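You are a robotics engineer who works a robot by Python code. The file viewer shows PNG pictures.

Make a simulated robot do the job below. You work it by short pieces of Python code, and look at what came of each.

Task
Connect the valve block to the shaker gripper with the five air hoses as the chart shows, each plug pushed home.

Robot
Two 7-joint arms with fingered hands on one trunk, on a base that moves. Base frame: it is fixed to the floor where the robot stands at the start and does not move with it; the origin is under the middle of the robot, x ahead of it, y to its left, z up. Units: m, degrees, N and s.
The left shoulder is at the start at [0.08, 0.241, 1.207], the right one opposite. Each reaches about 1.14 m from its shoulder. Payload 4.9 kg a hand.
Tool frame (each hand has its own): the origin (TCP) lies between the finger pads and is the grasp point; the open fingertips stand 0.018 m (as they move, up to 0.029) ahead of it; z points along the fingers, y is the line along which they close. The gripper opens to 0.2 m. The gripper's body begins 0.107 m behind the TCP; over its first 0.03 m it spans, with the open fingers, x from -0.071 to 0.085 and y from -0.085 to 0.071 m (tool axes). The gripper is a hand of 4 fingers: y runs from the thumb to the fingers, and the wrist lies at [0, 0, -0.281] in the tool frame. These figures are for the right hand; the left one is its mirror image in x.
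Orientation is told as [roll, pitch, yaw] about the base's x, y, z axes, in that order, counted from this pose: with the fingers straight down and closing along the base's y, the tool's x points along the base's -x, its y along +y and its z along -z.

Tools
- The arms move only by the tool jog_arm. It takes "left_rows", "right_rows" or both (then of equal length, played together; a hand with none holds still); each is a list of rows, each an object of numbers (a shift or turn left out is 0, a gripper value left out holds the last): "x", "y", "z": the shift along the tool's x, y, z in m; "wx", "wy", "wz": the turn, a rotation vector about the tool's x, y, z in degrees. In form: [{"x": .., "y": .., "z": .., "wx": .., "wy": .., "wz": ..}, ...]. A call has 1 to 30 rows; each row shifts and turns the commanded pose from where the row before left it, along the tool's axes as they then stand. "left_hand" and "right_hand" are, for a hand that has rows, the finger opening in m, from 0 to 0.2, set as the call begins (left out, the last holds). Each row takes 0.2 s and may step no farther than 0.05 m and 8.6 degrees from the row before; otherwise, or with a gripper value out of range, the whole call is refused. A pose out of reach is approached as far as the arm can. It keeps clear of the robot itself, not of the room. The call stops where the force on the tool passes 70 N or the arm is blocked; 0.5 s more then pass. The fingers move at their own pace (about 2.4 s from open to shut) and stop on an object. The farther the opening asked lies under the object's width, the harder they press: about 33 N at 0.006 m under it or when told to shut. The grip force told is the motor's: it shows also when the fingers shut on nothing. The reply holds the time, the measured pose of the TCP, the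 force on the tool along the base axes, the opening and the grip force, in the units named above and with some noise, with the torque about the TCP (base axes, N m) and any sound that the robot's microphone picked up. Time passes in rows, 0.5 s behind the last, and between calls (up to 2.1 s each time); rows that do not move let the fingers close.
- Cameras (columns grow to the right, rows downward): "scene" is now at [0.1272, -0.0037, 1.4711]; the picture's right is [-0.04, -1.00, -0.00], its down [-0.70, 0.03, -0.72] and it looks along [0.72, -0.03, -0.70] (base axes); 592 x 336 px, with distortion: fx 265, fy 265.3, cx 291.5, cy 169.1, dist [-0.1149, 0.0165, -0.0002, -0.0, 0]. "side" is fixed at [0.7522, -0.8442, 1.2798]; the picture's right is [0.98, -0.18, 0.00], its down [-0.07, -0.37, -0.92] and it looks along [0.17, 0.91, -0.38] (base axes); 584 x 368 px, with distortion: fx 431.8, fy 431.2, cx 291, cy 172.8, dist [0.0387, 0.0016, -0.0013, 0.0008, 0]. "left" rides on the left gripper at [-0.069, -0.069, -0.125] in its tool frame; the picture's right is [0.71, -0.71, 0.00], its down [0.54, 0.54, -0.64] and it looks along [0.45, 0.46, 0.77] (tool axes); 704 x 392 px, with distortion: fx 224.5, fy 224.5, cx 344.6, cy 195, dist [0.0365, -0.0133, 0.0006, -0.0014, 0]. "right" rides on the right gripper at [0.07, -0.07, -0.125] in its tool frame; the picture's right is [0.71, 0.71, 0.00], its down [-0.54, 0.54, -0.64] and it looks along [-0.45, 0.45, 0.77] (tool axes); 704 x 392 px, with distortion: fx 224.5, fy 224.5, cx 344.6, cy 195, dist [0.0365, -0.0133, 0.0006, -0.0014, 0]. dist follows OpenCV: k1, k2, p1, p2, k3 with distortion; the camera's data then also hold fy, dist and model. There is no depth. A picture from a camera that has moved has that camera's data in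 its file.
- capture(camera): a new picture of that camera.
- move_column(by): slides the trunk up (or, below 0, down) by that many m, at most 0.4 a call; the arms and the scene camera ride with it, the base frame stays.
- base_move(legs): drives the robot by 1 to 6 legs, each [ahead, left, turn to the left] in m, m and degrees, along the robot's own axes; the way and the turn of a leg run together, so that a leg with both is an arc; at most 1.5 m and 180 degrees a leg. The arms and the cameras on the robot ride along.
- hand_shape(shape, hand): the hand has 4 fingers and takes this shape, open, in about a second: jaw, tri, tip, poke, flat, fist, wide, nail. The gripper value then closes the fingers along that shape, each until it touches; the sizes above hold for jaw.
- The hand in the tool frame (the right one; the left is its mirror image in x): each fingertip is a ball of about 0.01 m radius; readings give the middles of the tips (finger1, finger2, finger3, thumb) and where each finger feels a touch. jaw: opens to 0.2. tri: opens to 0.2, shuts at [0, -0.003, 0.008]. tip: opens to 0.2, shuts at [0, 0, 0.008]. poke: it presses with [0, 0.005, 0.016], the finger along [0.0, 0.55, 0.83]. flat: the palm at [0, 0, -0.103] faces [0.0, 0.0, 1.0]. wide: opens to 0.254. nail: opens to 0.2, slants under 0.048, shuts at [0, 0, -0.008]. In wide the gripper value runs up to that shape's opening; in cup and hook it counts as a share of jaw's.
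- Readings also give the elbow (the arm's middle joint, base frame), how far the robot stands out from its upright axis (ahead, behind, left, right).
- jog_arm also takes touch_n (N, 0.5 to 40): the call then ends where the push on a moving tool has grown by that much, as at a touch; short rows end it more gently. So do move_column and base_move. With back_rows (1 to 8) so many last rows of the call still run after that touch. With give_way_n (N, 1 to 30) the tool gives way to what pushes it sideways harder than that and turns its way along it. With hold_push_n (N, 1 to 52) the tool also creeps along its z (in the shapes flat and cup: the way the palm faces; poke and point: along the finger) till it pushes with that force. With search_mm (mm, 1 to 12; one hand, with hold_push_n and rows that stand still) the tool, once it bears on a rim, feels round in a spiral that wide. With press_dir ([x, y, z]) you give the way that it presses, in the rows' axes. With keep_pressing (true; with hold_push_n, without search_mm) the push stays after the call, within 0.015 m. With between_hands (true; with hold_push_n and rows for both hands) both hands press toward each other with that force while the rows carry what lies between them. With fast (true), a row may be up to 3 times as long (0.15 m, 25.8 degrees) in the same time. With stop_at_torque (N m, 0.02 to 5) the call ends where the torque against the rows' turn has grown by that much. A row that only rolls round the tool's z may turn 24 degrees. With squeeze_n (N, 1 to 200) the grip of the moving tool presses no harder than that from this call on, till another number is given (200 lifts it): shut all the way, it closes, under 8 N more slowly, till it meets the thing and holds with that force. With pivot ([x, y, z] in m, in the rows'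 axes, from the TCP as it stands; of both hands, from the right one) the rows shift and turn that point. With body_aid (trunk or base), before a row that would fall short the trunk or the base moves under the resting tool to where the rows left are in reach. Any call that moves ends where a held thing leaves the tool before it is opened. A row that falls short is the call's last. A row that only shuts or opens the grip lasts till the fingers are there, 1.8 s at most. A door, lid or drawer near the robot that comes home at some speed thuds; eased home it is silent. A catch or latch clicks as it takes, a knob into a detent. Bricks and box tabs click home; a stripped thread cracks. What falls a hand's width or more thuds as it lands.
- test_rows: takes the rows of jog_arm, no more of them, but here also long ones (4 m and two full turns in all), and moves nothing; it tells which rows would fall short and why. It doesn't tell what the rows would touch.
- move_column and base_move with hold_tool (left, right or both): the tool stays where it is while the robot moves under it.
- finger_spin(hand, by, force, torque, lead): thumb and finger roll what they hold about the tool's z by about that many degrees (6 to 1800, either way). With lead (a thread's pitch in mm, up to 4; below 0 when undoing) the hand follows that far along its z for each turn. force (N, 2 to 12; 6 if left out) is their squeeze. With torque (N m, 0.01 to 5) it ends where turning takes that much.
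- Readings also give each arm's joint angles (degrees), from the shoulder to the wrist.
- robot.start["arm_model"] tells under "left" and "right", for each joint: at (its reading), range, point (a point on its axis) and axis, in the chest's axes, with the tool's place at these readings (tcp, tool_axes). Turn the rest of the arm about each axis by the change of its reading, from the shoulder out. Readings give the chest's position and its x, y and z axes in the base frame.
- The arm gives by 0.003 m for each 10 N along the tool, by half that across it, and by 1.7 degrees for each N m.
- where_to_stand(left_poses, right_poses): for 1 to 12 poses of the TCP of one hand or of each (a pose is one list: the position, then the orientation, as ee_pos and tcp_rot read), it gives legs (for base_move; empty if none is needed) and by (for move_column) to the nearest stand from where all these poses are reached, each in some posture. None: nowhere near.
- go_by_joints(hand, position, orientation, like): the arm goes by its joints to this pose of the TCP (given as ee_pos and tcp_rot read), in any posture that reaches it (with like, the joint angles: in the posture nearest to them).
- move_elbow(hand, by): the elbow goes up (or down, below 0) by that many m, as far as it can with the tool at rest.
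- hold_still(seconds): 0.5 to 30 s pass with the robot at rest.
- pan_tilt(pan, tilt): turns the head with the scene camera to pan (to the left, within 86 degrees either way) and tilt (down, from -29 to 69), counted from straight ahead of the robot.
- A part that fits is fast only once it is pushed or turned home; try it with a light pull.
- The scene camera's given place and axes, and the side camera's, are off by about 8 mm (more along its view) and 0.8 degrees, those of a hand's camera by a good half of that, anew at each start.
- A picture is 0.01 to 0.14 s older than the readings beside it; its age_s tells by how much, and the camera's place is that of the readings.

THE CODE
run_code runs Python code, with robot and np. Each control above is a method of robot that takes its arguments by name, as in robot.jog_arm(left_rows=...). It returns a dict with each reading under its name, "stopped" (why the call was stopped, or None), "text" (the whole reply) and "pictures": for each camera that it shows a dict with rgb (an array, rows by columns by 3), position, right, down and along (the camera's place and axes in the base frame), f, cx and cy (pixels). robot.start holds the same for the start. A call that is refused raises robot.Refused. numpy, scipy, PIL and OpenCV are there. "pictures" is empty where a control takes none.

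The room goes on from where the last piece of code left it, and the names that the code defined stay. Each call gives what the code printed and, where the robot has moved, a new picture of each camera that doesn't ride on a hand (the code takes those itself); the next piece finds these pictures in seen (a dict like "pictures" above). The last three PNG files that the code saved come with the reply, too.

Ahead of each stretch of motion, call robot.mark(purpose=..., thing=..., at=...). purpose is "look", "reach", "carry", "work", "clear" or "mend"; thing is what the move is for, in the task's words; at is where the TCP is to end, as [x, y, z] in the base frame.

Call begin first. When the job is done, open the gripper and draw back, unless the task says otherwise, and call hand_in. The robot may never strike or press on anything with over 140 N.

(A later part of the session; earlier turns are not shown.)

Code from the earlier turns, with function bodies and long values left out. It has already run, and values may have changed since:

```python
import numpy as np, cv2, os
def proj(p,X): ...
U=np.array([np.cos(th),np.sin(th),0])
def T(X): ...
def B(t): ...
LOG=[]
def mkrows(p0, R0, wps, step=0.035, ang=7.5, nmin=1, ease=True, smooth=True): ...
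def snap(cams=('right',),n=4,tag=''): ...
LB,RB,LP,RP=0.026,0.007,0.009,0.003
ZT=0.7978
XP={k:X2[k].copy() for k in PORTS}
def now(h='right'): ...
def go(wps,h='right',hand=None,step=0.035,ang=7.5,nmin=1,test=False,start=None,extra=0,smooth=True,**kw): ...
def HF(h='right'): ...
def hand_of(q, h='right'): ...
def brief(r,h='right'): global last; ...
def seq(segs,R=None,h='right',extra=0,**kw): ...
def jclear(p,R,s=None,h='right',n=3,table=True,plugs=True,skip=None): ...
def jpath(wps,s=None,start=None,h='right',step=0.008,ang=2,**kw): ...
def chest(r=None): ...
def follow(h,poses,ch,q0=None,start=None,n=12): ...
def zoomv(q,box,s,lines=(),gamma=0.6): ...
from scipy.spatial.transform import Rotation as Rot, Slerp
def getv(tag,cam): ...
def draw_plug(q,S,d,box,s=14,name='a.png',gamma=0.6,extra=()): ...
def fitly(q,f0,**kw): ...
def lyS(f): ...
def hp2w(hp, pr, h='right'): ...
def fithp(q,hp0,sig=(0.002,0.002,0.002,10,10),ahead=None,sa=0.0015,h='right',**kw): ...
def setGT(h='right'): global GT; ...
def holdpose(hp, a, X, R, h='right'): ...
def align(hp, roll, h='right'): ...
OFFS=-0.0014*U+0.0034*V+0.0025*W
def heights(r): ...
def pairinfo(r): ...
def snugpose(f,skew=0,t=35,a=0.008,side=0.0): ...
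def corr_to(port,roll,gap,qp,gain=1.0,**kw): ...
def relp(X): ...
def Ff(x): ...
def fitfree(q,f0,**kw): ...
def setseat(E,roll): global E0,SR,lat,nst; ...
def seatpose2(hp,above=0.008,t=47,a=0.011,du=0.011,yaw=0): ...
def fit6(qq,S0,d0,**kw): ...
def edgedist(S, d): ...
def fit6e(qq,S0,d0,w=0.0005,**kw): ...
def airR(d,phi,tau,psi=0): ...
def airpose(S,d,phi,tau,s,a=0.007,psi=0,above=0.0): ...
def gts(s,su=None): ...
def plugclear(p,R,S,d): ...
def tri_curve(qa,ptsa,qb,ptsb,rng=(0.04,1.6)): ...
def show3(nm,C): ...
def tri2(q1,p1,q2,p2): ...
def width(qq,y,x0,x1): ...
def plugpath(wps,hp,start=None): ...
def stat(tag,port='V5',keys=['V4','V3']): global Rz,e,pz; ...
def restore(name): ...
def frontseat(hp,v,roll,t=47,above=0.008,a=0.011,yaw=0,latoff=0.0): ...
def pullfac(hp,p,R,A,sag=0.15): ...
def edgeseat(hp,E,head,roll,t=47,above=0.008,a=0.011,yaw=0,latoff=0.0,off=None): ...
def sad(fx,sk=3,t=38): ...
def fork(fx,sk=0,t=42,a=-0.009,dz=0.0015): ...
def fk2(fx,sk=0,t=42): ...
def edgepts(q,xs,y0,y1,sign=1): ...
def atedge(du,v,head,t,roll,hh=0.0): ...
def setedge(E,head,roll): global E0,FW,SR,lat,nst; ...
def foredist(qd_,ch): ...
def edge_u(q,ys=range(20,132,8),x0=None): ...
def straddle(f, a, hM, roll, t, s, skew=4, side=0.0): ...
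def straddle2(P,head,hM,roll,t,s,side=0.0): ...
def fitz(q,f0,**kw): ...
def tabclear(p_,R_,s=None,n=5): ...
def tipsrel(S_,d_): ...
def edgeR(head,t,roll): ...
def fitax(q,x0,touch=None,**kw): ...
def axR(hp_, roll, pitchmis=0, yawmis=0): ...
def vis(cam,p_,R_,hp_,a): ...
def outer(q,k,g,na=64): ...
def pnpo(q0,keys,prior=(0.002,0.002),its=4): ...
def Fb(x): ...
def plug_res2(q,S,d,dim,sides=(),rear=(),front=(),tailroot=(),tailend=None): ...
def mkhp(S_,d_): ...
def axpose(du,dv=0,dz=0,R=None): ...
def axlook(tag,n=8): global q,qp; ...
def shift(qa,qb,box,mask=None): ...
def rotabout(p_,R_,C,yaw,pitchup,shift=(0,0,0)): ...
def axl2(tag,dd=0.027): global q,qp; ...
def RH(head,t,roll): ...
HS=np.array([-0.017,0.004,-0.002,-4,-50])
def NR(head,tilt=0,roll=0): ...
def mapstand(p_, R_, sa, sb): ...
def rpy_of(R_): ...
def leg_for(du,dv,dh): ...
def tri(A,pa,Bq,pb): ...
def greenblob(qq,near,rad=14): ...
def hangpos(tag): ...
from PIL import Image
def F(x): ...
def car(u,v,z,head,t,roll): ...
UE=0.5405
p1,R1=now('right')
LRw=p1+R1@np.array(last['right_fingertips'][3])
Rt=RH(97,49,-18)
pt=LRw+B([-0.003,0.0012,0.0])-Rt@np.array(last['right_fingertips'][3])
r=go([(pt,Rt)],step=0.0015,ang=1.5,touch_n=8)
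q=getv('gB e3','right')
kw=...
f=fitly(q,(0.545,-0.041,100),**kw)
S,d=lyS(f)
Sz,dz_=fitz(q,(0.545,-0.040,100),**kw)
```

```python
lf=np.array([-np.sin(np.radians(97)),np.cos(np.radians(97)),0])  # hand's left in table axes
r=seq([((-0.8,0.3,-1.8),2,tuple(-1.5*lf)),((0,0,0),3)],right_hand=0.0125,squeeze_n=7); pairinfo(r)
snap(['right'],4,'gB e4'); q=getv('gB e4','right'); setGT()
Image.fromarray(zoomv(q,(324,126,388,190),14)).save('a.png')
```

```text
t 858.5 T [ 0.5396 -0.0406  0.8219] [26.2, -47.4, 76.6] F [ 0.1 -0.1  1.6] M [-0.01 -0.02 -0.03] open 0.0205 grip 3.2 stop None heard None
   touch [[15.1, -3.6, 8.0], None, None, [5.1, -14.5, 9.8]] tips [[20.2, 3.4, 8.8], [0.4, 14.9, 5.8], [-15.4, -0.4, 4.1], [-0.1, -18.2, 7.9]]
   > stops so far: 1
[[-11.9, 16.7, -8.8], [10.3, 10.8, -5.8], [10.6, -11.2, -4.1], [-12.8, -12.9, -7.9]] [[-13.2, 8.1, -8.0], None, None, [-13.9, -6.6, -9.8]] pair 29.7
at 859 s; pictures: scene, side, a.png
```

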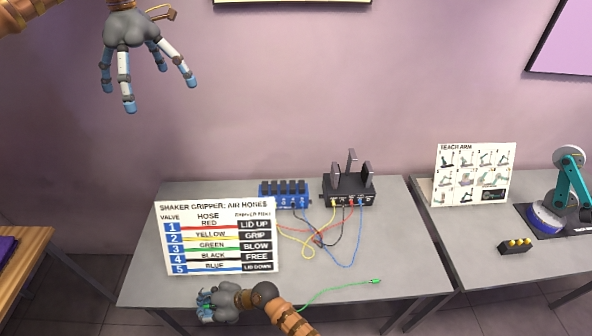

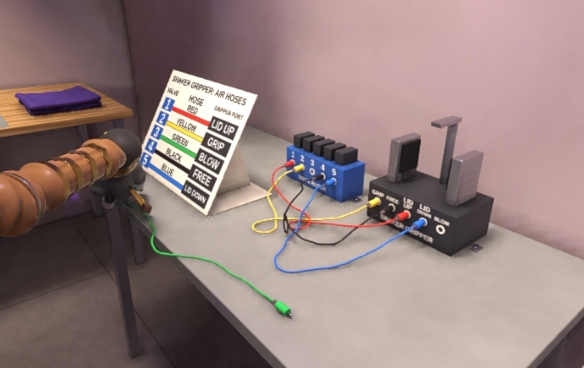

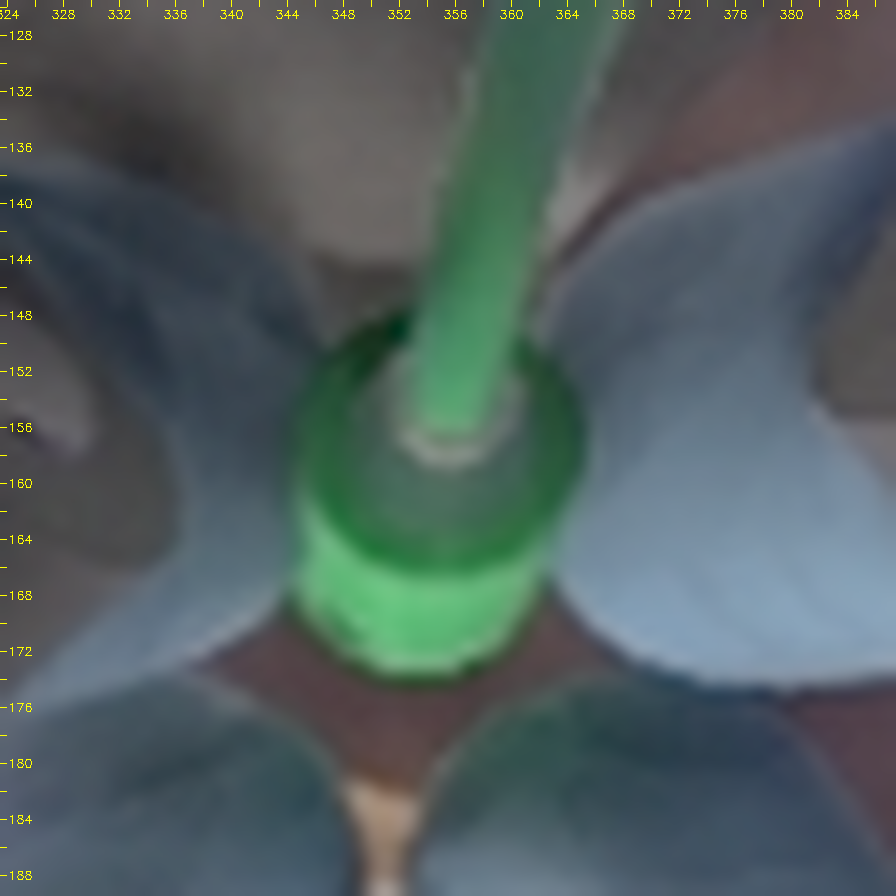

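```python
kw=dict(rear=[(344.6,157),(346.3,162.5),(350,166),(355,167),(360.5,165.3),(364.2,161),(365.4,156.5),(362.5,150.5),(348,150.3)],front=[(344.6,168),(347.5,172.3),(353,174.3),(358.5,172.5),(361.7,168)],tailend=(356,153.8))
hp=fithp(q,np.array(HS),sig=(0.003,0.003,0.003,15,10),**kw)
S,d=hp2w(hp,hand_of(q)); print(T(S)); tipsrel(S,d)
draw_plug(q,S,d,(328,126,384,190),s=11); print(tabclear(*now('right'),None))
```

```text
hp [-18.3   1.8  -5.   -0.8 -45.4] sd [1.  0.1 1.6 0.6 0.6] | pinch ahead of shoulder 6.5, axis below tip line 1.9 | world yaw 97.2 pitch 4.9 rms 0.31
[ 0.5421 -0.0495  0.8043]
  tip along 7.1 left 14.8 up -2.2 | touch along 5.6 radial 6.6 at [ 0.5349 -0.0447  0.8043]
  tip along 20.5 left 14.8 up 17.7
  tip along 19.8 left -5.6 up 25.8
  tip along 6.1 left -13.3 up 6.9 | touch along 6.6 radial 8.4 at [ 0.5493 -0.0422  0.8073]
[('LR2', 3.0), ('LL2', 4.3), ('LR1', 6.9), ('cam', 7.4), ('LL1', 12.2)]
at 859 s; pictures: a.png
```

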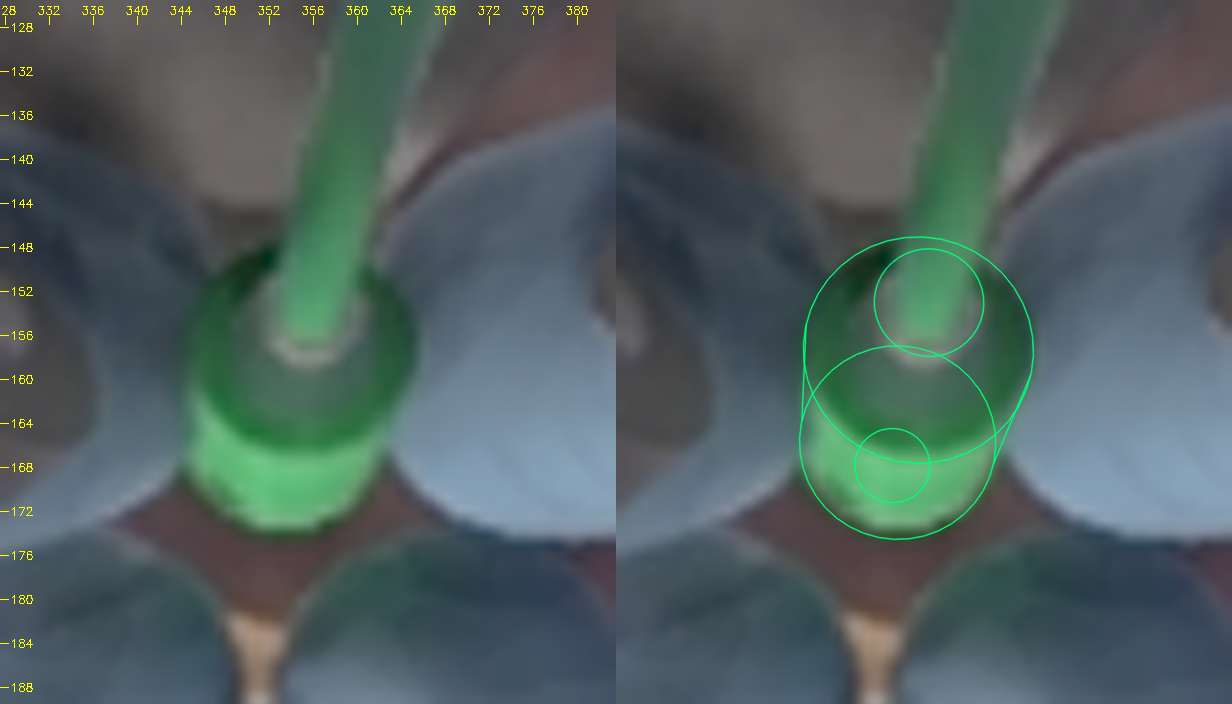

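```python
r=seq([((0,0,0),4)],right_hand=0.008,squeeze_n=16); pairinfo(r)
snap(['right'],4,'gB e5'); q=getv('gB e5','right'); setGT()
Image.fromarray(zoomv(q,(324,126,388,190),14)).save('a.png')
```

```text
t 859.6 T [ 0.5397 -0.0407  0.8217] [26.2, -47.4, 76.6] F [ 0.3 -0.2  1.2] M [ 0.01 -0.03 -0.01] open 0.019 grip 6.8 stop None heard None
   touch [[14.0, -2.0, 7.7], None, None, [5.4, -12.9, 8.2]] tips [[19.1, 2.9, 7.7], [1.9, 11.0, 3.5], [-10.8, -1.1, 3.4], [-0.1, -18.2, 7.9]]
   > stops so far: 1
[[-11.5, 15.6, -7.7], [6.4, 9.1, -3.5], [6.9, -8.4, -3.4], [-12.8, -12.9, -7.9]] [[-11.3, 8.5, -7.7], None, None, [-12.9, -5.3, -8.2]] pair 28.5
at 860 s; pictures: scene, side, a.png
```

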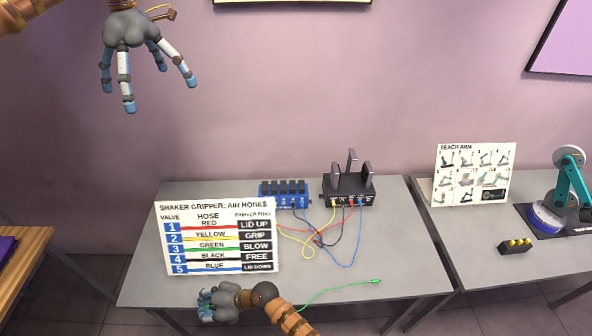

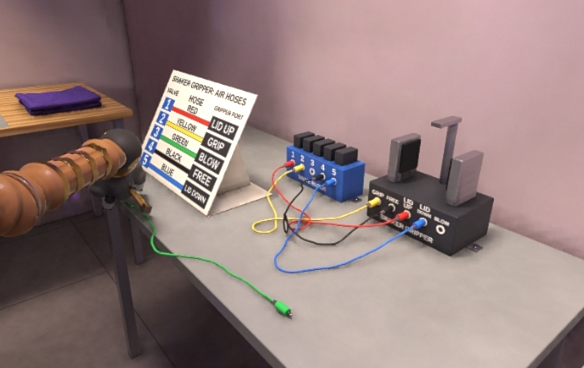

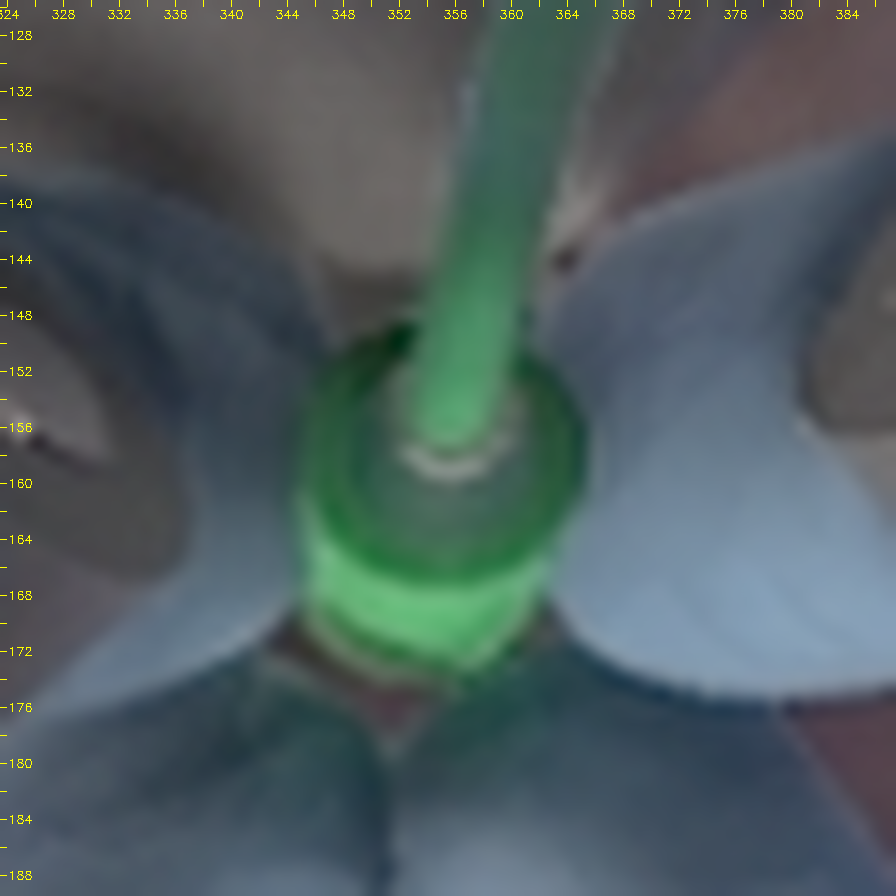

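```python
Hh=HF('right')
prev=None
for r_ in LOG:
    try:
        if r_['time_s']<470 or r_['right_shape']!='jaw' or r_['right_gripper_force']<2.5: continue
        tp=np.array(r_['right_fingertips'])@Hh*1000; tc=r_.get('right_touch') or [None]*4
        p_=T(r_['right_ee_pos'])
        print(r_['time_s'],np.round(p_,3),'g%.0f'%r_['right_gripper_force'],'LL',np.round(tp[0]).astype(int),'LR',np.round(tp[3]).astype(int),'UL',np.round(tp[1]).astype(int),'pair %.1f'%np.linalg.norm(tp[0]-tp[3]),''.join('x' if c is not None else '-' for c in tc),r_.get('heard') or '')
    except Exception as e: pass
```

```text
[ 0.971 -0.76   0.914] g3 LL [-12  13  -7] LR [-14 -13  -8] UL [11 11 -6] pair 26.2 x--x 
518.7 [ 0.973 -0.754  0.907] g4 LL [-9 13 -6] LR [-13 -13  -8] UL [11 11 -6] pair 26.3 x--x 
519.9 [ 0.972 -0.752  0.904] g3 LL [-8 14 -6] LR [-13 -12  -6] UL [10 10 -5] pair 26.4 x--x 
521.0 [ 0.971 -0.746  0.903] g3 LL [-7 15 -6] LR [-14 -13  -8] UL [11 10 -7] pair 29.1 x--x 
522.0 [ 0.971 -0.746  0.902] g18 LL [-5 15 -5] LR [-12 -13  -7] UL [ 8  7 -5] pair 28.4 x-xx 
523.9 [ 0.927 -0.67   0.86 ] g18 LL [-5 15 -5] LR [-12 -13  -7] UL [ 7  6 -4] pair 28.4 x--x 
524.7 [ 0.935 -0.672  0.858] g18 LL [-5 15 -5] LR [-12 -13  -7] UL [ 7  6 -4] pair 28.4 x--x 
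526.5 [ 0.943 -0.671  0.859] g16 LL [-5 15 -5] LR [-12 -13  -7] UL [ 7  6 -2] pair 28.4 x--x 
527.5 [ 0.945 -0.671  0.86 ] g26 LL [-5 15 -5] LR [-12 -12  -6] UL [ 7  6 -2] pair 27.3 x-xx 
528.4 [ 0.948 -0.672  0.861] g26 LL [-5 15 -5] LR [-12 -12  -6] UL [ 5  5 -2] pair 27.3 x--x 
529.4 [ 0.949 -0.672  0.86 ] g30 LL [-5 15 -5] LR [-12 -12  -6] UL [ 6  6 -2] pair 27.3 x-xx 
530.9 [ 0.949 -0.671  0.859] g30 LL [-5 15 -5] LR [-12 -12  -6] UL [ 6  5 -2] pair 27.1 x--x 
531.9 [ 0.949 -0.671  0.859] g30 LL [-5 15 -5] LR [-12 -12  -6] UL [ 5  6 -2] pair 27.1 x--x 
533.1 [ 0.949 -0.67   0.859] g30 LL [-5 15 -5] LR [-12 -12  -6] UL [ 5  5 -2] pair 27.1 x--x snap
534.0 [ 0.949 -0.671  0.857] g30 LL [-5 15 -5] LR [-12 -12  -6] UL [ 7  5 -2] pair 27.1 x--x 
548.9 [ 0.77  -0.554  0.826] g5 LL [-11  15  -7] LR [-12 -13  -6] UL [ 8  8 -6] pair 28.3 x--x 
550.5 [ 0.772 -0.551  0.835] g3 LL [-10  15  -7] LR [-14 -14  -7] UL [10 10 -6] pair 28.9 x--x 
552.2 [ 0.807 -0.512  0.873] g4 LL [-12  14  -7] LR [-14 -14  -7] UL [10 10 -6] pair 27.7 x--x 
555.7 [ 0.938 -0.462  0.916] g5 LL [-9  9 -6] LR [-11 -10  -6] UL [ 9  9 -6] pair 19.7 ---- thud
568.6 [ 0.899 -0.404  0.823] g5 LL [-12  16  -8] LR [-12 -13  -5] UL [ 9  9 -5] pair 28.5 x--x 
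570.0 [ 0.898 -0.402  0.834] g3 LL [-13  13  -7] LR [-14 -14  -6] UL [11 10 -6] pair 27.0 x--x 
574.0 [ 0.972 -0.453  0.921] g3 LL [-13  13  -7] LR [-14 -14  -6] UL [11 10 -6] pair 27.0 x--x 
575.0 [ 0.971 -0.452  0.918] g4 LL [-12  13  -5] LR [-12 -13  -6] UL [11 10 -6] pair 25.1 ---- 
584.8 [ 0.89  -0.477  0.821] g10 LL [-8  8 -6] LR [-9 -9 -6] UL [10  9 -5] pair 16.9 ---- 
587.0 [ 0.92  -0.461  0.828] g10 LL [-8  8 -6] LR [-9 -9 -6] UL [ 8  9 -6] pair 16.9 ---- 
589.8 [ 0.808 -0.411  0.833] g10 LL [-8  8 -6] LR [-9 -9 -6] UL [ 8  9 -6] pair 16.9 ---- 
590.6 [ 0.807 -0.411  0.828] g10 LL [-8  8 -6] LR [-9 -9 -6] UL [ 8  9 -6] pair 16.9 ---- 
597.8 [ 0.919 -0.41   0.824] g6 LL [-9 16 -7] LR [-11 -11  -5] UL [ 8 10 -4] pair 26.8 x--x 
599.2 [ 0.917 -0.411  0.832] g5 LL [-9 15 -7] LR [-13 -14  -7] UL [ 9  9 -6] pair 28.3 x--x 
602.5 [ 0.972 -0.453  0.922] g4 LL [-9 15 -7] LR [-14 -14  -8] UL [ 9  9 -5] pair 28.5 x--x 
604.0 [ 0.974 -0.45   0.91 ] g7 LL [-9 14 -6] LR [-14 -14  -7] UL [ 8  9 -5] pair 28.2 x--x 
605.3 [ 0.976 -0.451  0.906] g3 LL [-7 13 -5] LR [-14 -14  -8] UL [11  9 -5] pair 28.0 x--x 
607.0 [ 0.975 -0.447  0.916] g4 LL [-9 13 -5] LR [-14 -14  -8] UL [ 9 10 -5] pair 27.7 x--x 
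608.1 [ 0.973 -0.445  0.912] g4 LL [-9 13 -6] LR [-13 -14  -8] UL [ 9 10 -5] pair 26.9 x--x 
609.0 [ 0.973 -0.444  0.911] g9 LL [-7 13 -5] LR [-12 -13  -7] UL [ 8  9 -5] pair 26.6 x--x 
610.3 [ 0.971 -0.443  0.909] g4 LL [-5 13 -4] LR [-12 -13  -7] UL [10 10 -6] pair 27.4 x--x 
612.6 [ 0.971 -0.444  0.904] g3 LL [-4 15 -4] LR [-12 -13  -7] UL [11 11 -6] pair 29.0 x--x 
613.8 [ 0.97  -0.445  0.903] g3 LL [-4 16 -6] LR [-12 -13  -7] UL [11 11 -6] pair 29.7 x--x 
614.8 [ 0.97  -0.444  0.902] g18 LL [-2 15 -4] LR [-11 -11  -6] UL [ 9  7 -4] pair 26.9 x--x 
616.1 [ 0.967 -0.449  0.908] g12 LL [-3 15 -6] LR [-11 -12  -7] UL [ 9  7 -4] pair 28.0 x--x 
618.0 [ 0.926 -0.411  0.859] g12 LL [-3 14 -5] LR [-12 -12  -6] UL [ 9  6 -4] pair 27.5 x--x 
619.4 [ 0.937 -0.413  0.856] g12 LL [-2 15 -5] LR [-12 -12  -6] UL [10  6 -5] pair 28.7 x--x 
621.2 [ 0.944 -0.415  0.861] g12 LL [-4 15 -5] LR [-12 -12  -7] UL [ 9  6 -4] pair 28.3 x--x 
622.5 [ 0.945 -0.413  0.859] g26 LL [-3 15 -6] LR [-11 -12  -6] UL [ 8  5 -3] pair 27.7 x--x 
623.5 [ 0.946 -0.413  0.862] g26 LL [-3 15 -6] LR [-11 -12  -6] UL [ 6  5 -3] pair 27.7 ---x 
625.0 [ 0.947 -0.413  0.86 ] g26 LL [-3 15 -6] LR [-11 -12  -6] UL [ 6  5 -3] pair 27.7 ---x 
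631.4 [ 0.939 -0.413  0.859] g12 LL [-11  16  -6] LR [-11 -11  -6] UL [ 5  8 -2] pair 27.9 x--x 
632.9 [ 0.942 -0.413  0.86 ] g24 LL [-8 16 -6] LR [-11 -11  -6] UL [ 3  7 -2] pair 27.5 x--x 
633.9 [ 0.945 -0.413  0.86 ] g26 LL [-9 15 -6] LR [-11 -11  -6] UL [ 3  7 -2] pair 26.2 x--x snap
635.1 [ 0.945 -0.413  0.86 ] g26 LL [-9 15 -6] LR [-11 -11  -6] UL [ 3  7 -2] pair 26.2 x--x 
645.5 [ 0.862 -0.732  0.823] g5 LL [-9 16 -7] LR [-11 -10  -6] UL [ 7  9 -4] pair 26.3 x--x 
646.9 [ 0.864 -0.735  0.833] g4 LL [-8 16 -8] LR [-12 -12  -6] UL [ 8  8 -5] pair 27.6 x--x 
651.0 [ 0.954 -0.775  0.93 ] g9 LL [-7  8 -5] LR [-9 -9 -6] UL [ 8  8 -5] pair 16.9 ---- thud
673.5 [ 0.918 -0.77   0.824] g7 LL [-9 15 -8] LR [-12 -12  -8] UL [ 9 10 -4] pair 27.2 x--x 
675.0 [ 0.918 -0.77   0.834] g5 LL [-10  15  -6] LR [-13 -12  -7] UL [10 11 -6] pair 27.4 x--x 
677.8 [ 0.926 -0.749  0.914] g8 LL [-9  9 -6] LR [-11 -10  -7] UL [ 9  9 -6] pair 19.2 ---- thud
693.4 [ 0.625 -0.796  0.822] g5 LL [-9 16 -6] LR [-12 -11  -6] UL [ 6  8 -2] pair 27.3 x--x 
698.3 [ 0.553 -0.733  0.824] g6 LL [-7 14 -6] LR [-12 -11  -6] UL [ 7  9 -3] pair 25.8 x--x 
700.0 [ 0.554 -0.734  0.824] g7 LL [-7 15 -7] LR [-12 -12  -7] UL [ 9  9 -6] pair 27.5 x--x 
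704.7 [ 0.554 -0.734  0.824] g7 LL [-6 13 -6] LR [-11 -10  -7] UL [ 7  7 -5] pair 23.6 x--x 
706.5 [ 0.54  -0.728  0.822] g9 LL [-5 14 -6] LR [-10  -9  -6] UL [ 8  8 -6] pair 24.0 x--x 
707.8 [ 0.535 -0.728  0.824] g4 LL [-6 14 -7] LR [-10  -9  -6] UL [10  8 -6] pair 23.8 x--- 
716.0 [ 0.539 -0.732  0.819] g6 LL [-13  14  -8] LR [-14 -14  -7] UL [10 10 -5] pair 28.2 xxxx 
717.5 [ 0.538 -0.732  0.816] g18 LL [-10  12  -6] LR [-12 -13  -6] UL [ 7  7 -3] pair 24.9 xxxx 
720.3 [ 0.537 -0.733  0.817] g18 LL [-11  12  -7] LR [-12 -13  -6] UL [ 7  7 -4] pair 24.9 xxxx 
721.7 [ 0.538 -0.732  0.814] g18 LL [-11  12  -7] LR [-12 -13  -6] UL [ 8  8 -3] pair 24.9 xxxx 
726.4 [ 0.638 -0.52   0.857] g18 LL [-12  12  -6] LR [-13 -13  -6] UL [ 7  6 -3] pair 25.5 xxxx 
730.5 [ 0.804 -0.383  0.871] g13 LL [-12   5  -3] LR [-8 -8 -3] UL [ 9 13 -6] pair 14.1 xxx- 
735.7 [ 0.879 -0.374  0.894] g22 LL [-11   4  -3] LR [-6 -6 -3] UL [ 9 12 -6] pair 11.6 xxx- 
739.6 [ 0.931 -0.367  0.856] g22 LL [-11   4  -3] LR [-6 -6 -3] UL [ 9 12 -6] pair 11.6 xxx- 
741.7 [ 0.945 -0.368  0.856] g21 LL [-11   4  -3] LR [-6 -6 -3] UL [ 9 12 -6] pair 11.6 xxx- 
743.1 [ 0.947 -0.366  0.856] g22 LL [-11   4  -3] LR [-6 -6 -3] UL [ 9 12 -6] pair 11.6 xxx- 
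744.4 [ 0.948 -0.365  0.856] g26 LL [-13   4  -3] LR [-6 -7 -2] UL [ 9 12 -6] pair 12.6 xxx- 
745.9 [ 0.947 -0.365  0.856] g26 LL [-13   4  -3] LR [-6 -7 -2] UL [ 9 12 -6] pair 12.6 xxx- 
747.9 [ 0.947 -0.366  0.856] g26 LL [-13   4  -3] LR [-6 -7 -2] UL [ 9 12 -6] pair 12.6 xxx- 
749.1 [ 0.944 -0.366  0.856] g26 LL [-13   4  -3] LR [-6 -7 -2] UL [ 8 12 -6] pair 12.6 xxx- 
750.7 [ 0.946 -0.366  0.856] g26 LL [-13   4  -3] LR [-6 -7 -2] UL [ 8 11 -6] pair 12.6 xxx- 
752.8 [ 0.946 -0.365  0.856] g26 LL [-13   4  -3] LR [-6 -7 -2] UL [ 8 11 -6] pair 12.6 xxx- 
753.3 [ 0.946 -0.365  0.856] g26 LL [-13   4  -3] LR [-6 -7 -2] UL [ 8 11 -6] pair 12.6 xxx- 
756.9 [ 0.933 -0.365  0.852] g7 LL [-10  11  -9] LR [-9 -9 -8] UL [11 11 -8] pair 19.3 xxxx 
759.1 [ 0.94  -0.365  0.852] g28 LL [-10   9  -8] LR [-9 -8 -7] UL [10 10 -8] pair 17.2 xxxx snap
760.2 [ 0.94  -0.365  0.852] g28 LL [-9  8 -7] LR [-9 -8 -7] UL [10 10 -8] pair 16.1 xxxx 
761.1 [ 0.939 -0.365  0.852] g28 LL [-9  8 -7] LR [-9 -8 -7] UL [10 10 -8] pair 16.1 xxxx 
858.5 [ 0.54  -0.041  0.822] g3 LL [-12  17  -9] LR [-13 -13  -8] UL [10 11 -6] pair 29.7 x--x 
859.6 [ 0.54  -0.041  0.822] g7 LL [-11  16  -8] LR [-13 -13  -8] UL [ 6  9 -4] pair 28.5 x--x
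at 860 s; pictures: none, as the robot has not moved
```

```python
kw=dict(rear=[(345,157.5),(346.5,163),(350.3,166.6),(355.2,167.6),(360.6,165.8),(364.3,161.5),(365.5,157),(362.7,151.2),(348.3,150.8)],front=[(345,168),(348,171.7),(353,173.5),(357,173.5),(361.5,168)],tailend=(356,155))
hp=fithp(q,hp,sig=(0.002,0.002,0.002,15,10),**kw)
S,d=hp2w(hp,hand_of(q)); print(T(S))
wA=[car(0.5425,-0.050,0.819,96,48,-17),car(0.556,-0.053,0.826,94,46,-11),car(0.585,-0.062,0.828,90,44,-5)]
p_,R_=now('right'); mn=[]
for w_ in mkrows(p_,R_,wA,0.008,4):
    p_=p_+R_@np.array([w_['x'],w_['y'],w_['z']]); R_=R_@Rot.from_rotvec([w_['wx'],w_['wy'],w_['wz']],degrees=True).as_matrix(); mn.append(tabclear(p_,R_,None,1)[0])
print(mn); print(jpath(wA,None,table=False))
robot.mark(purpose='carry',thing='green hose plug to valve 3',at=holdpose(hp,LB+LP,XP['V3']+OFFS-0.010*U,align(hp,22))[0].tolist())
r=go(wA,step=0.008,ang=4); pairinfo(r)
o=snap(['right','side'],4,'gB c1'); q=getv('gB c1','right'); setGT()
draw_plug(q,*hp2w(hp,hand_of(q)),(328,126,384,190),s=11)
```

```text
hp [-17.2   2.   -6.1  -0.5 -47.1] sd [1.  0.1 1.6 0.7 0.5] | pinch ahead of shoulder 4.7, axis below tip line 2.6 | world yaw 96.9 pitch 3.2 rms 0.33
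[ 0.5419 -0.048   0.8043]
[('LL2', 6.2), ('LL2', 11.3), ('LL2', 14.8), ('LL2', 16.6), ('LL2', 18.2), ('LL2', 19.1), ('LL2', 20.1), ('LL2', 20.8), ('LL2', 21.3), ('LL2', 21.5)]
[(42.1, 'chart', 'LR0', 1.0), (48.1, 'foot', 'LR0', 1.0), (66.7, 'gusset-0.2', 'LR0', 1.0), (89.6, 'gusset0.0', 'UR0', 1.0), (302.6, 'plugV1', 'palm', 1.0)]
t 861.9 stop None | T [ 0.5876 -0.0525  0.8424] rpy [31.0, -33.6, 66.5] F [-0.  -0.4 -0.1] M [ 0.03 -0.01 -0.02] open 0.0186 grip 7.2 q [-39.1, 7.1, 1.1, 85.0, 35.0, -63.1, -107.6] elb [ 0.24 -0.5   1.07] {'right_touch': [[0.0136, -0.0019, 0.0084], None, None, [0.0045, -0.0119, 0.0081]], "right joints allow a turn about the tool's z of": [280.0, -60.0], 'stops so far': 1}
 settled [ 0.586  -0.0535  0.8441] err [ 0.5  0.4 -0.3] [ 0.26 -0.11  0.16]
[[-11.5, 15.6, -7.7], [6.4, 9.1, -3.5], [6.9, -8.4, -3.4], [-12.8, -12.1, -8.0]] [[-11.0, 8.3, -8.4], None, None, [-11.6, -5.2, -8.1]] pair 27.7
at 862 s; pictures: scene, side, a.png
```

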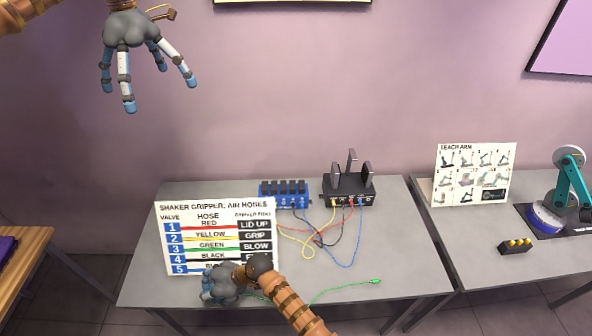

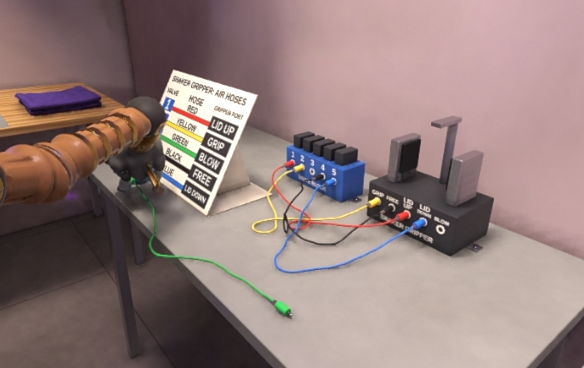

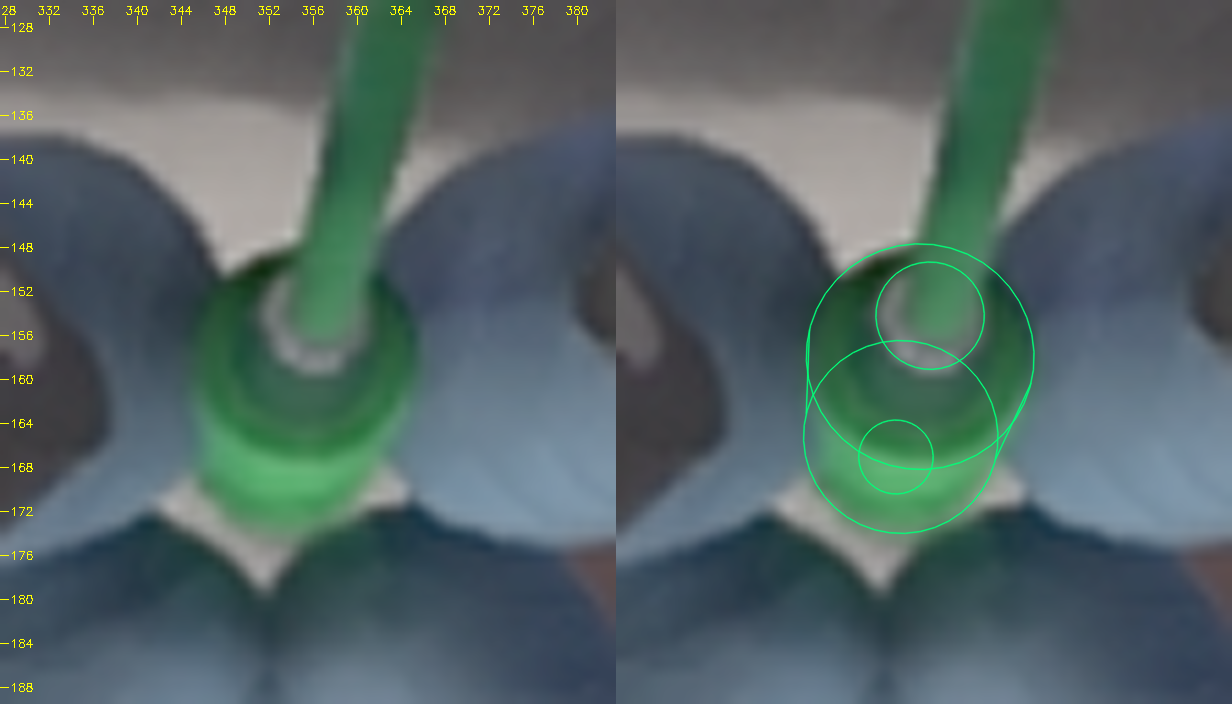

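```python
wB=[car(0.600,-0.13,0.860,86,48,-2),car(0.612,-0.24,0.880,72,51,2),car(0.635,-0.345,0.880,46,51,7),car(0.700,-0.385,0.880,19,50,13),car(0.800,-0.365,0.875,4,48,19)]
wP=holdpose(hp,LB+LP,XP['V3']+OFFS-0.012*U,align(hp,22))
print(jpath(wB,None)); print(jpath([wP],None,start=wB[-1]))
for o_ in follow('right',wB+[wP],chest(last)): print(o_)
for ro in (10,16,22,28,34):
    Rv=align(hp,ro)
    for gap in (0.004,-0.006,-0.009):
        pv,_=holdpose(hp,LB+LP,XP['V3']+OFFS-gap*U,Rv); print(ro,gap,jclear(pv,Rv,None,n=4))
go(wB,step=0.022,ang=5,test=True)
```

```text
[(22.9, 'table', 'LL2', 0.02), (26.8, 'chart', 'LL0', 1.0), (47.8, 'gusset-0.2', 'LR0', 0.09), (49.2, 'foot', 'LR0', 0.02), (95.2, 'gusset0.0', 'UR1', 0.02)]
[(10.8, 'plugV4', 'UR2', 1.0), (13.1, 'plugV2', 'LL2', 1.0), (16.3, 'chart', 'palm', 0.69), (23.5, 'valve', 'UR1', 1.0), (32.5, 'table', 'LR1', 1.0)]
(np.float64(0.0), 46, [-34, 3, 5, 93, 41, -69, -109], [(154, 'chart', 'fore'), (156, 'gusset-0.2', 'fore')], array([ 0.22, -0.53,  1.07]))
(np.float64(0.1), 43, [-29, -6, 11, 104, 45, -69, -104], [(222, 'chart', 'fore'), (224, 'gusset-0.2', 'fore')], array([ 0.16, -0.57,  1.06]))
(np.float64(0.2), 36, [-23, -15, 12, 111, 39, -58, -85], [(228, 'table', 'fore'), (298, 'chart', 'fore')], array([ 0.1 , -0.6 ,  1.07]))
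(np.float64(0.0), 36, [-17, -13, 6, 109, 20, -48, -52], [(226, 'table', 'fore'), (279, 'chart', 'fore')], array([ 0.11, -0.58,  1.07]))
(np.float64(0.1), 39, [-16, 0, 2, 97, 7, -46, -28], [(188, 'chart', 'fore'), (210, 'gusset-0.2', 'fore')], array([ 0.2 , -0.55,  1.06]))
(np.float64(0.0), 52, [-17, 16, 2, 73, 4, -38, -22], [(80, 'chart', 'fore'), (152, 'gusset-0.2', 'fore')], array([ 0.32, -0.52,  1.09]))
10 0.004 [(7.5, 'plugV2', 'LL2'), (10.5, 'plugV4', 'LR2'), (14.5, 'chart', 'wrist'), (15.5, 'valve', 'UR1')]
10 -0.006 [(3.4, 'plugV2', 'LL2'), (5.1, 'plugV4', 'LR1'), (5.5, 'valve', 'UR1'), (15.1, 'chart', 'wrist')]
10 -0.009 [(2.2, 'plugV2', 'LL1'), (2.5, 'valve', 'UR1'), (3.7, 'plugV4', 'LR1'), (15.6, 'chart', 'wrist')]
16 0.004 [(8.8, 'plugV2', 'LL2'), (10.9, 'plugV4', 'LR2'), (15.5, 'valve', 'UR1'), (27.1, 'chart', 'palm')]
16 -0.006 [(5.3, 'plugV2', 'LL2'), (5.5, 'valve', 'UR1'), (5.7, 'plugV4', 'LR1'), (19.5, 'sol3', 'UL1')]
16 -0.009 [(2.5, 'valve', 'UR1'), (4.2, 'plugV4', 'LR1'), (4.3, 'plugV2', 'LL1'), (16.5, 'sol3', 'UL1')]
22 0.004 [(9.2, 'plugV4', 'UR2'), (10.3, 'plugV2', 'LL2'), (15.5, 'valve', 'UR1'), (29.5, 'sol3', 'UL1')]
22 -0.006 [(5.5, 'valve', 'UR1'), (6.8, 'plugV4', 'LR1'), (7.4, 'plugV2', 'LL2'), (19.5, 'sol3', 'UL1')]
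22 -0.009 [(2.5, 'valve', 'UR1'), (5.3, 'plugV4', 'LR1'), (6.7, 'plugV2', 'LL1'), (16.5, 'sol3', 'UL1')]
28 0.004 [(5.3, 'plugV4', 'UR2'), (11.9, 'plugV2', 'LL2'), (15.5, 'valve', 'UR1'), (26.8, 'plugV5', 'UR1')]
28 -0.006 [(5.3, 'plugV4', 'UR2'), (5.5, 'valve', 'UR1'), (9.4, 'plugV2', 'LL2'), (19.5, 'sol3', 'UL1')]
28 -0.009 [(2.5, 'valve', 'UR1'), (5.3, 'plugV4', 'UR2'), (8.5, 'plugV2', 'LL2'), (16.5, 'sol3', 'UL1')]
34 0.004 [(1.1, 'plugV4', 'UR2'), (13.7, 'plugV2', 'LL2'), (15.5, 'valve', 'UR1'), (19.5, 'plugV5', 'UR1')]
34 -0.006 [(1.1, 'plugV4', 'UR2'), (5.5, 'valve', 'UR1'), (11.0, 'plugV2', 'LL2'), (19.0, 'plugV5', 'UR1')]
34 -0.009 [(1.1, 'plugV4', 'UR2'), (2.5, 'valve', 'UR1'), (10.3, 'plugV2', 'LL2'), (16.5, 'sol3', 'UL1')]
26 every row is in reach
right fingertips at the last pose, as now bent (base frame): [[0.876, 0.074, 0.883], [0.89, 0.069, 0.896], [0.899, 0.055, 0.891], [0.89, 0.052, 0.873]]
at 862 s; pictures: scene, side
```

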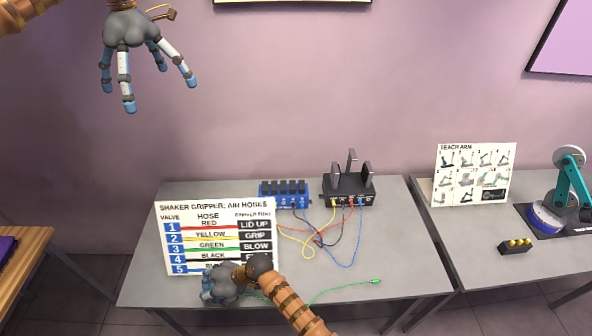

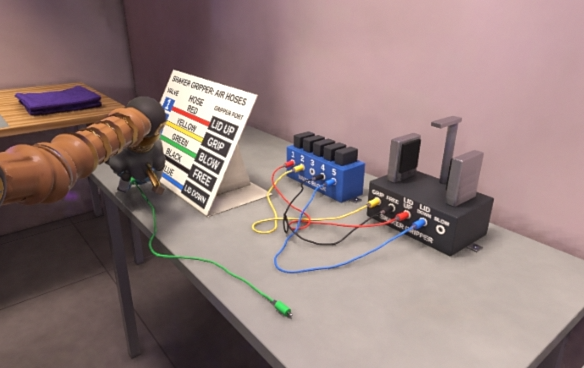

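```python
wB[-1]=car(0.815,-0.365,0.875,3,48,20)
r=go(wB,step=0.022,ang=5); pairinfo(r)
o=snap(['right','side','scene'],3,'gB c2'); q=getv('gB c2','right'); setGT()
draw_plug(q,*hp2w(hp,hand_of(q)),(328,126,384,190),s=11)
Image.fromarray(cv2.resize(q['rgb'],None,fx=2,fy=2,interpolation=cv2.INTER_CUBIC)).save('c.png')
Image.fromarray(zoomv(o['side'],(110,130,420,350),4,gamma=0.8)).save('b.png')
```

```text
t 867.6 stop None | T [ 0.8245 -0.3689  0.8911] rpy [49.6, -14.8, -28.8] F [-0.4 -0.5 -0.3] M [-0.01 -0.04  0.01] open 0.0186 grip 10.8 q [-17.0, 1.1, 2.4, 95.3, 6.5, -45.3, -27.3] elb [ 0.21 -0.55  1.07] {'right_touch': [[0.0139, -0.001, 0.0073], None, None, [0.0045, -0.0115, 0.0066]], "right joints allow a turn about the tool's z of": [200.0, -140.0], 'stops so far': 1}
 settled [ 0.822  -0.3696  0.8914] err [-0.4  2.6  1.2] [-0.02 -0.04  0.23]
[[-9.8, 15.0, -7.2], [4.0, 8.0, -2.0], [3.7, -7.4, -1.8], [-12.2, -12.3, -7.1]] [[-10.5, 9.1, -7.3], None, None, [-11.3, -4.9, -6.6]] pair 27.4
at 868 s; pictures: scene, side, a.png, c.png, b.png
```

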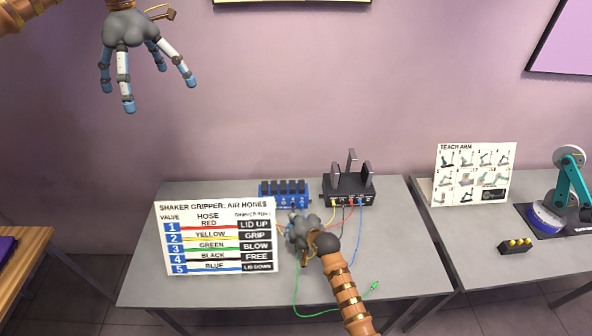

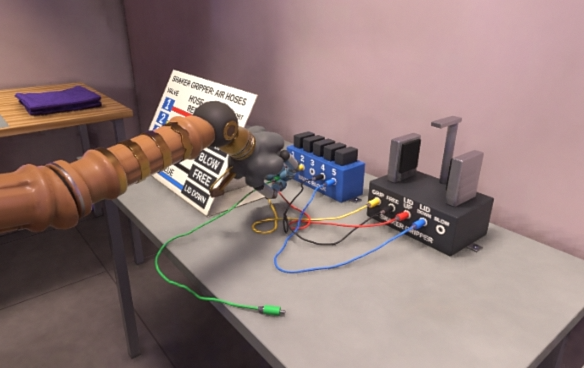

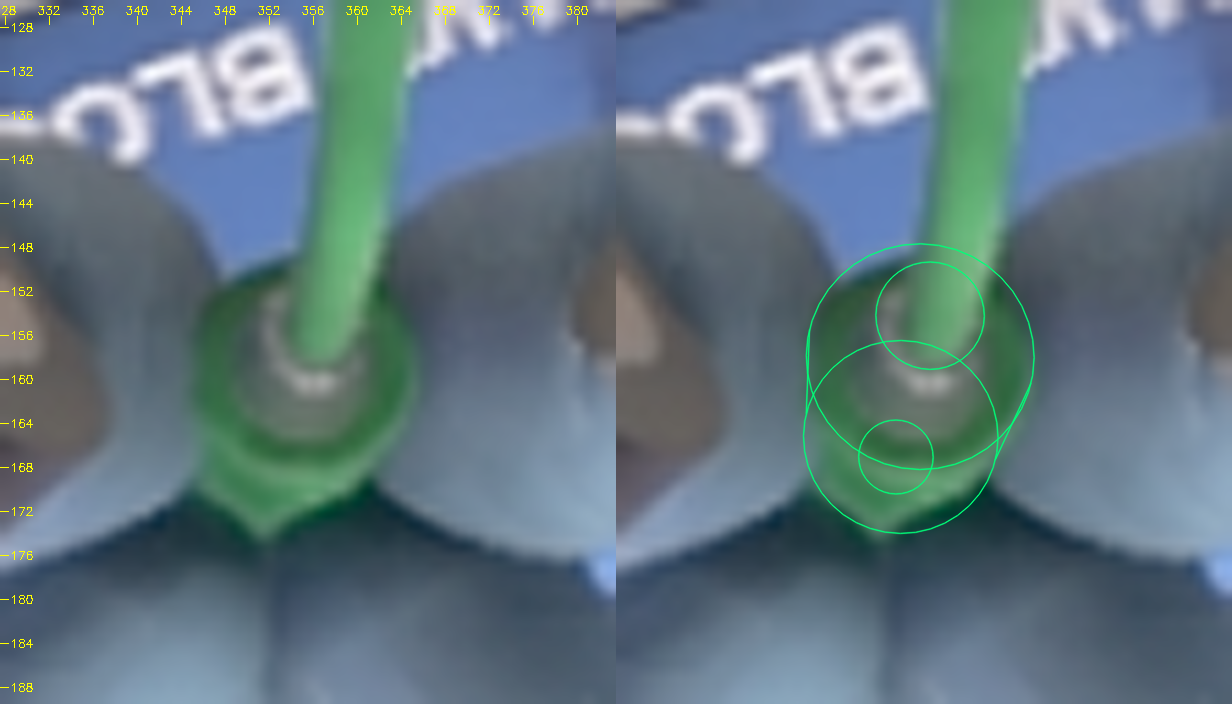

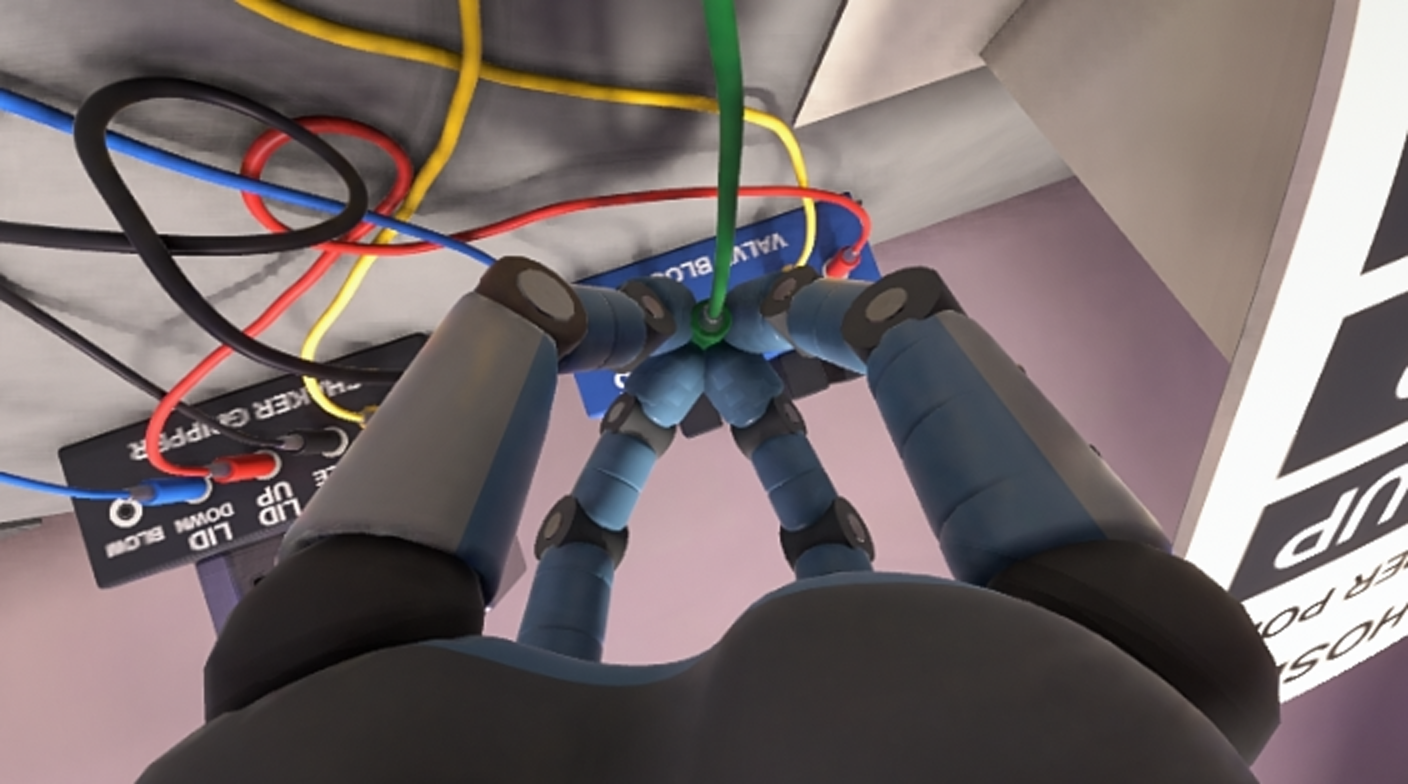

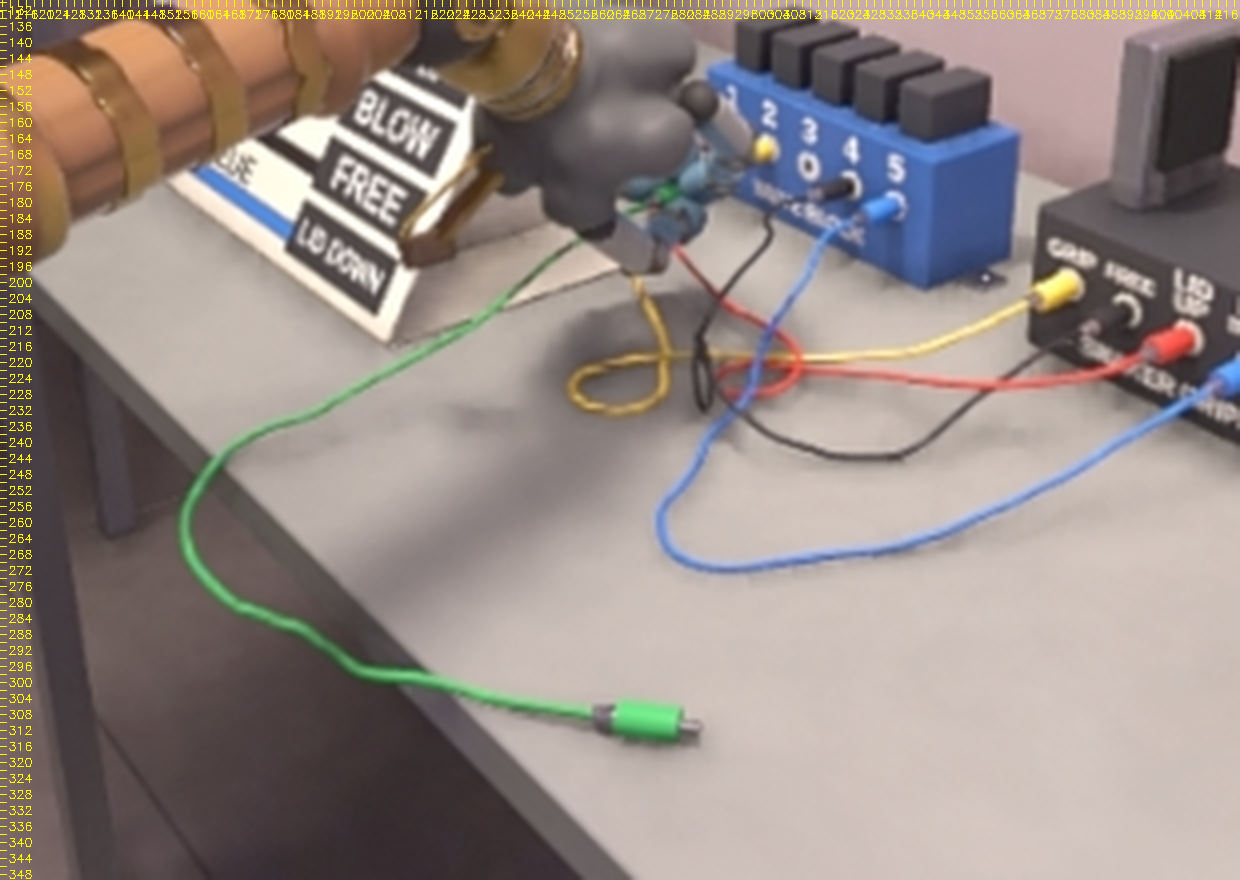

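```python
kw=dict(rear=[(345,158.5),(346.3,163.7),(350.3,167.3),(355.2,168.2),(360.6,166.4),(364.3,162),(365.5,157.8),(362.7,151.8),(348.3,151.8)],front=[(345.3,168.5),(348,172),(351.5,174.3)],tailend=(356.2,156.3))
hp=fithp(q,hp,sig=(0.002,0.002,0.002,10,4),**kw)
wP=holdpose(hp,LB+LP,XP['V3']+OFFS-0.012*U,align(hp,21)); wM=(wP[0]+B([-0.035,-0.003,0.008]),wP[1])
print(jpath([wM,wP],None),OFFS,T(OFFS))
```

```text
hp [-16.2   2.1  -6.8  -1.1 -47.8] sd [1.  0.1 1.6 1.1 0.7] | pinch ahead of shoulder 3.7, axis below tip line 3.6 | world yaw 2.8 pitch 0.1 rms 0.43
[(5.1, 'chart', 'palm', 0.64), (12.9, 'plugV4', 'UR2', 1.0), (14.4, 'plugV2', 'LL2', 1.0), (27.2, 'valve', 'UR1', 1.0), (33.1, 'table', 'LR1', 1.0)] [-0.0028  0.0023  0.0025] [-0.0014  0.0034  0.0025]
at 868 s; pictures: none, as the robot has not moved
```

```python
hp=fithp(q,hp,sig=(0.002,0.002,0.002,10,4),ahead=0.0055,sa=0.001,**kw)
wP=holdpose(hp,LB+LP,XP['V3']+OFFS-0.012*U,align(hp,21))
for du,dv,dz in [(-0.035,-0.015,0.012),(-0.028,-0.016,0.014),(-0.02,-0.012,0.012),(-0.035,-0.022,0.016)]:
    wM=(wP[0]+B([du,dv,dz]),wP[1]); print(du,dv,dz,jpath([wM,wP],None))
print(jclear(*wP,None,n=5))
```

```text
hp [-16.9   2.   -5.7  -1.  -47.9] sd [0.5 0.1 0.8 1.1 0.6] | pinch ahead of shoulder 5.0, axis below tip line 3.4 | world yaw 2.9 pitch -0.0 rms 0.44
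-0.035 -0.015 0.012 [(12.5, 'plugV4', 'UR2', 1.0), (13.6, 'plugV2', 'LL2', 1.0), (15.5, 'chart', 'palm', 0.64), (26.1, 'valve', 'UR1', 1.0), (32.9, 'table', 'LR1', 1.0)]
-0.028 -0.016 0.014 [(12.5, 'plugV4', 'UR2', 1.0), (13.6, 'plugV2', 'LL2', 1.0), (18.7, 'chart', 'palm', 0.64), (26.1, 'valve', 'UR1', 1.0), (32.9, 'table', 'LR1', 1.0)]
-0.02 -0.012 0.012 [(12.5, 'plugV4', 'UR2', 1.0), (13.6, 'plugV2', 'LL2', 1.0), (18.7, 'chart', 'palm', 0.64), (26.1, 'valve', 'UR1', 1.0), (32.9, 'table', 'LR1', 1.0)]
-0.035 -0.022 0.016 [(12.5, 'plugV4', 'UR2', 1.0), (13.6, 'plugV2', 'LL2', 1.0), (21.0, 'chart', 'palm', 0.64), (26.1, 'valve', 'UR1', 1.0), (32.9, 'table', 'LR1', 1.0)]
[(12.5, 'plugV4', 'UR2'), (13.6, 'plugV2', 'LL2'), (26.1, 'valve', 'UR1'), (26.6, 'chart', 'palm'), (32.9, 'table', 'LR1')]
at 868 s; pictures: none, as the robot has not moved
```

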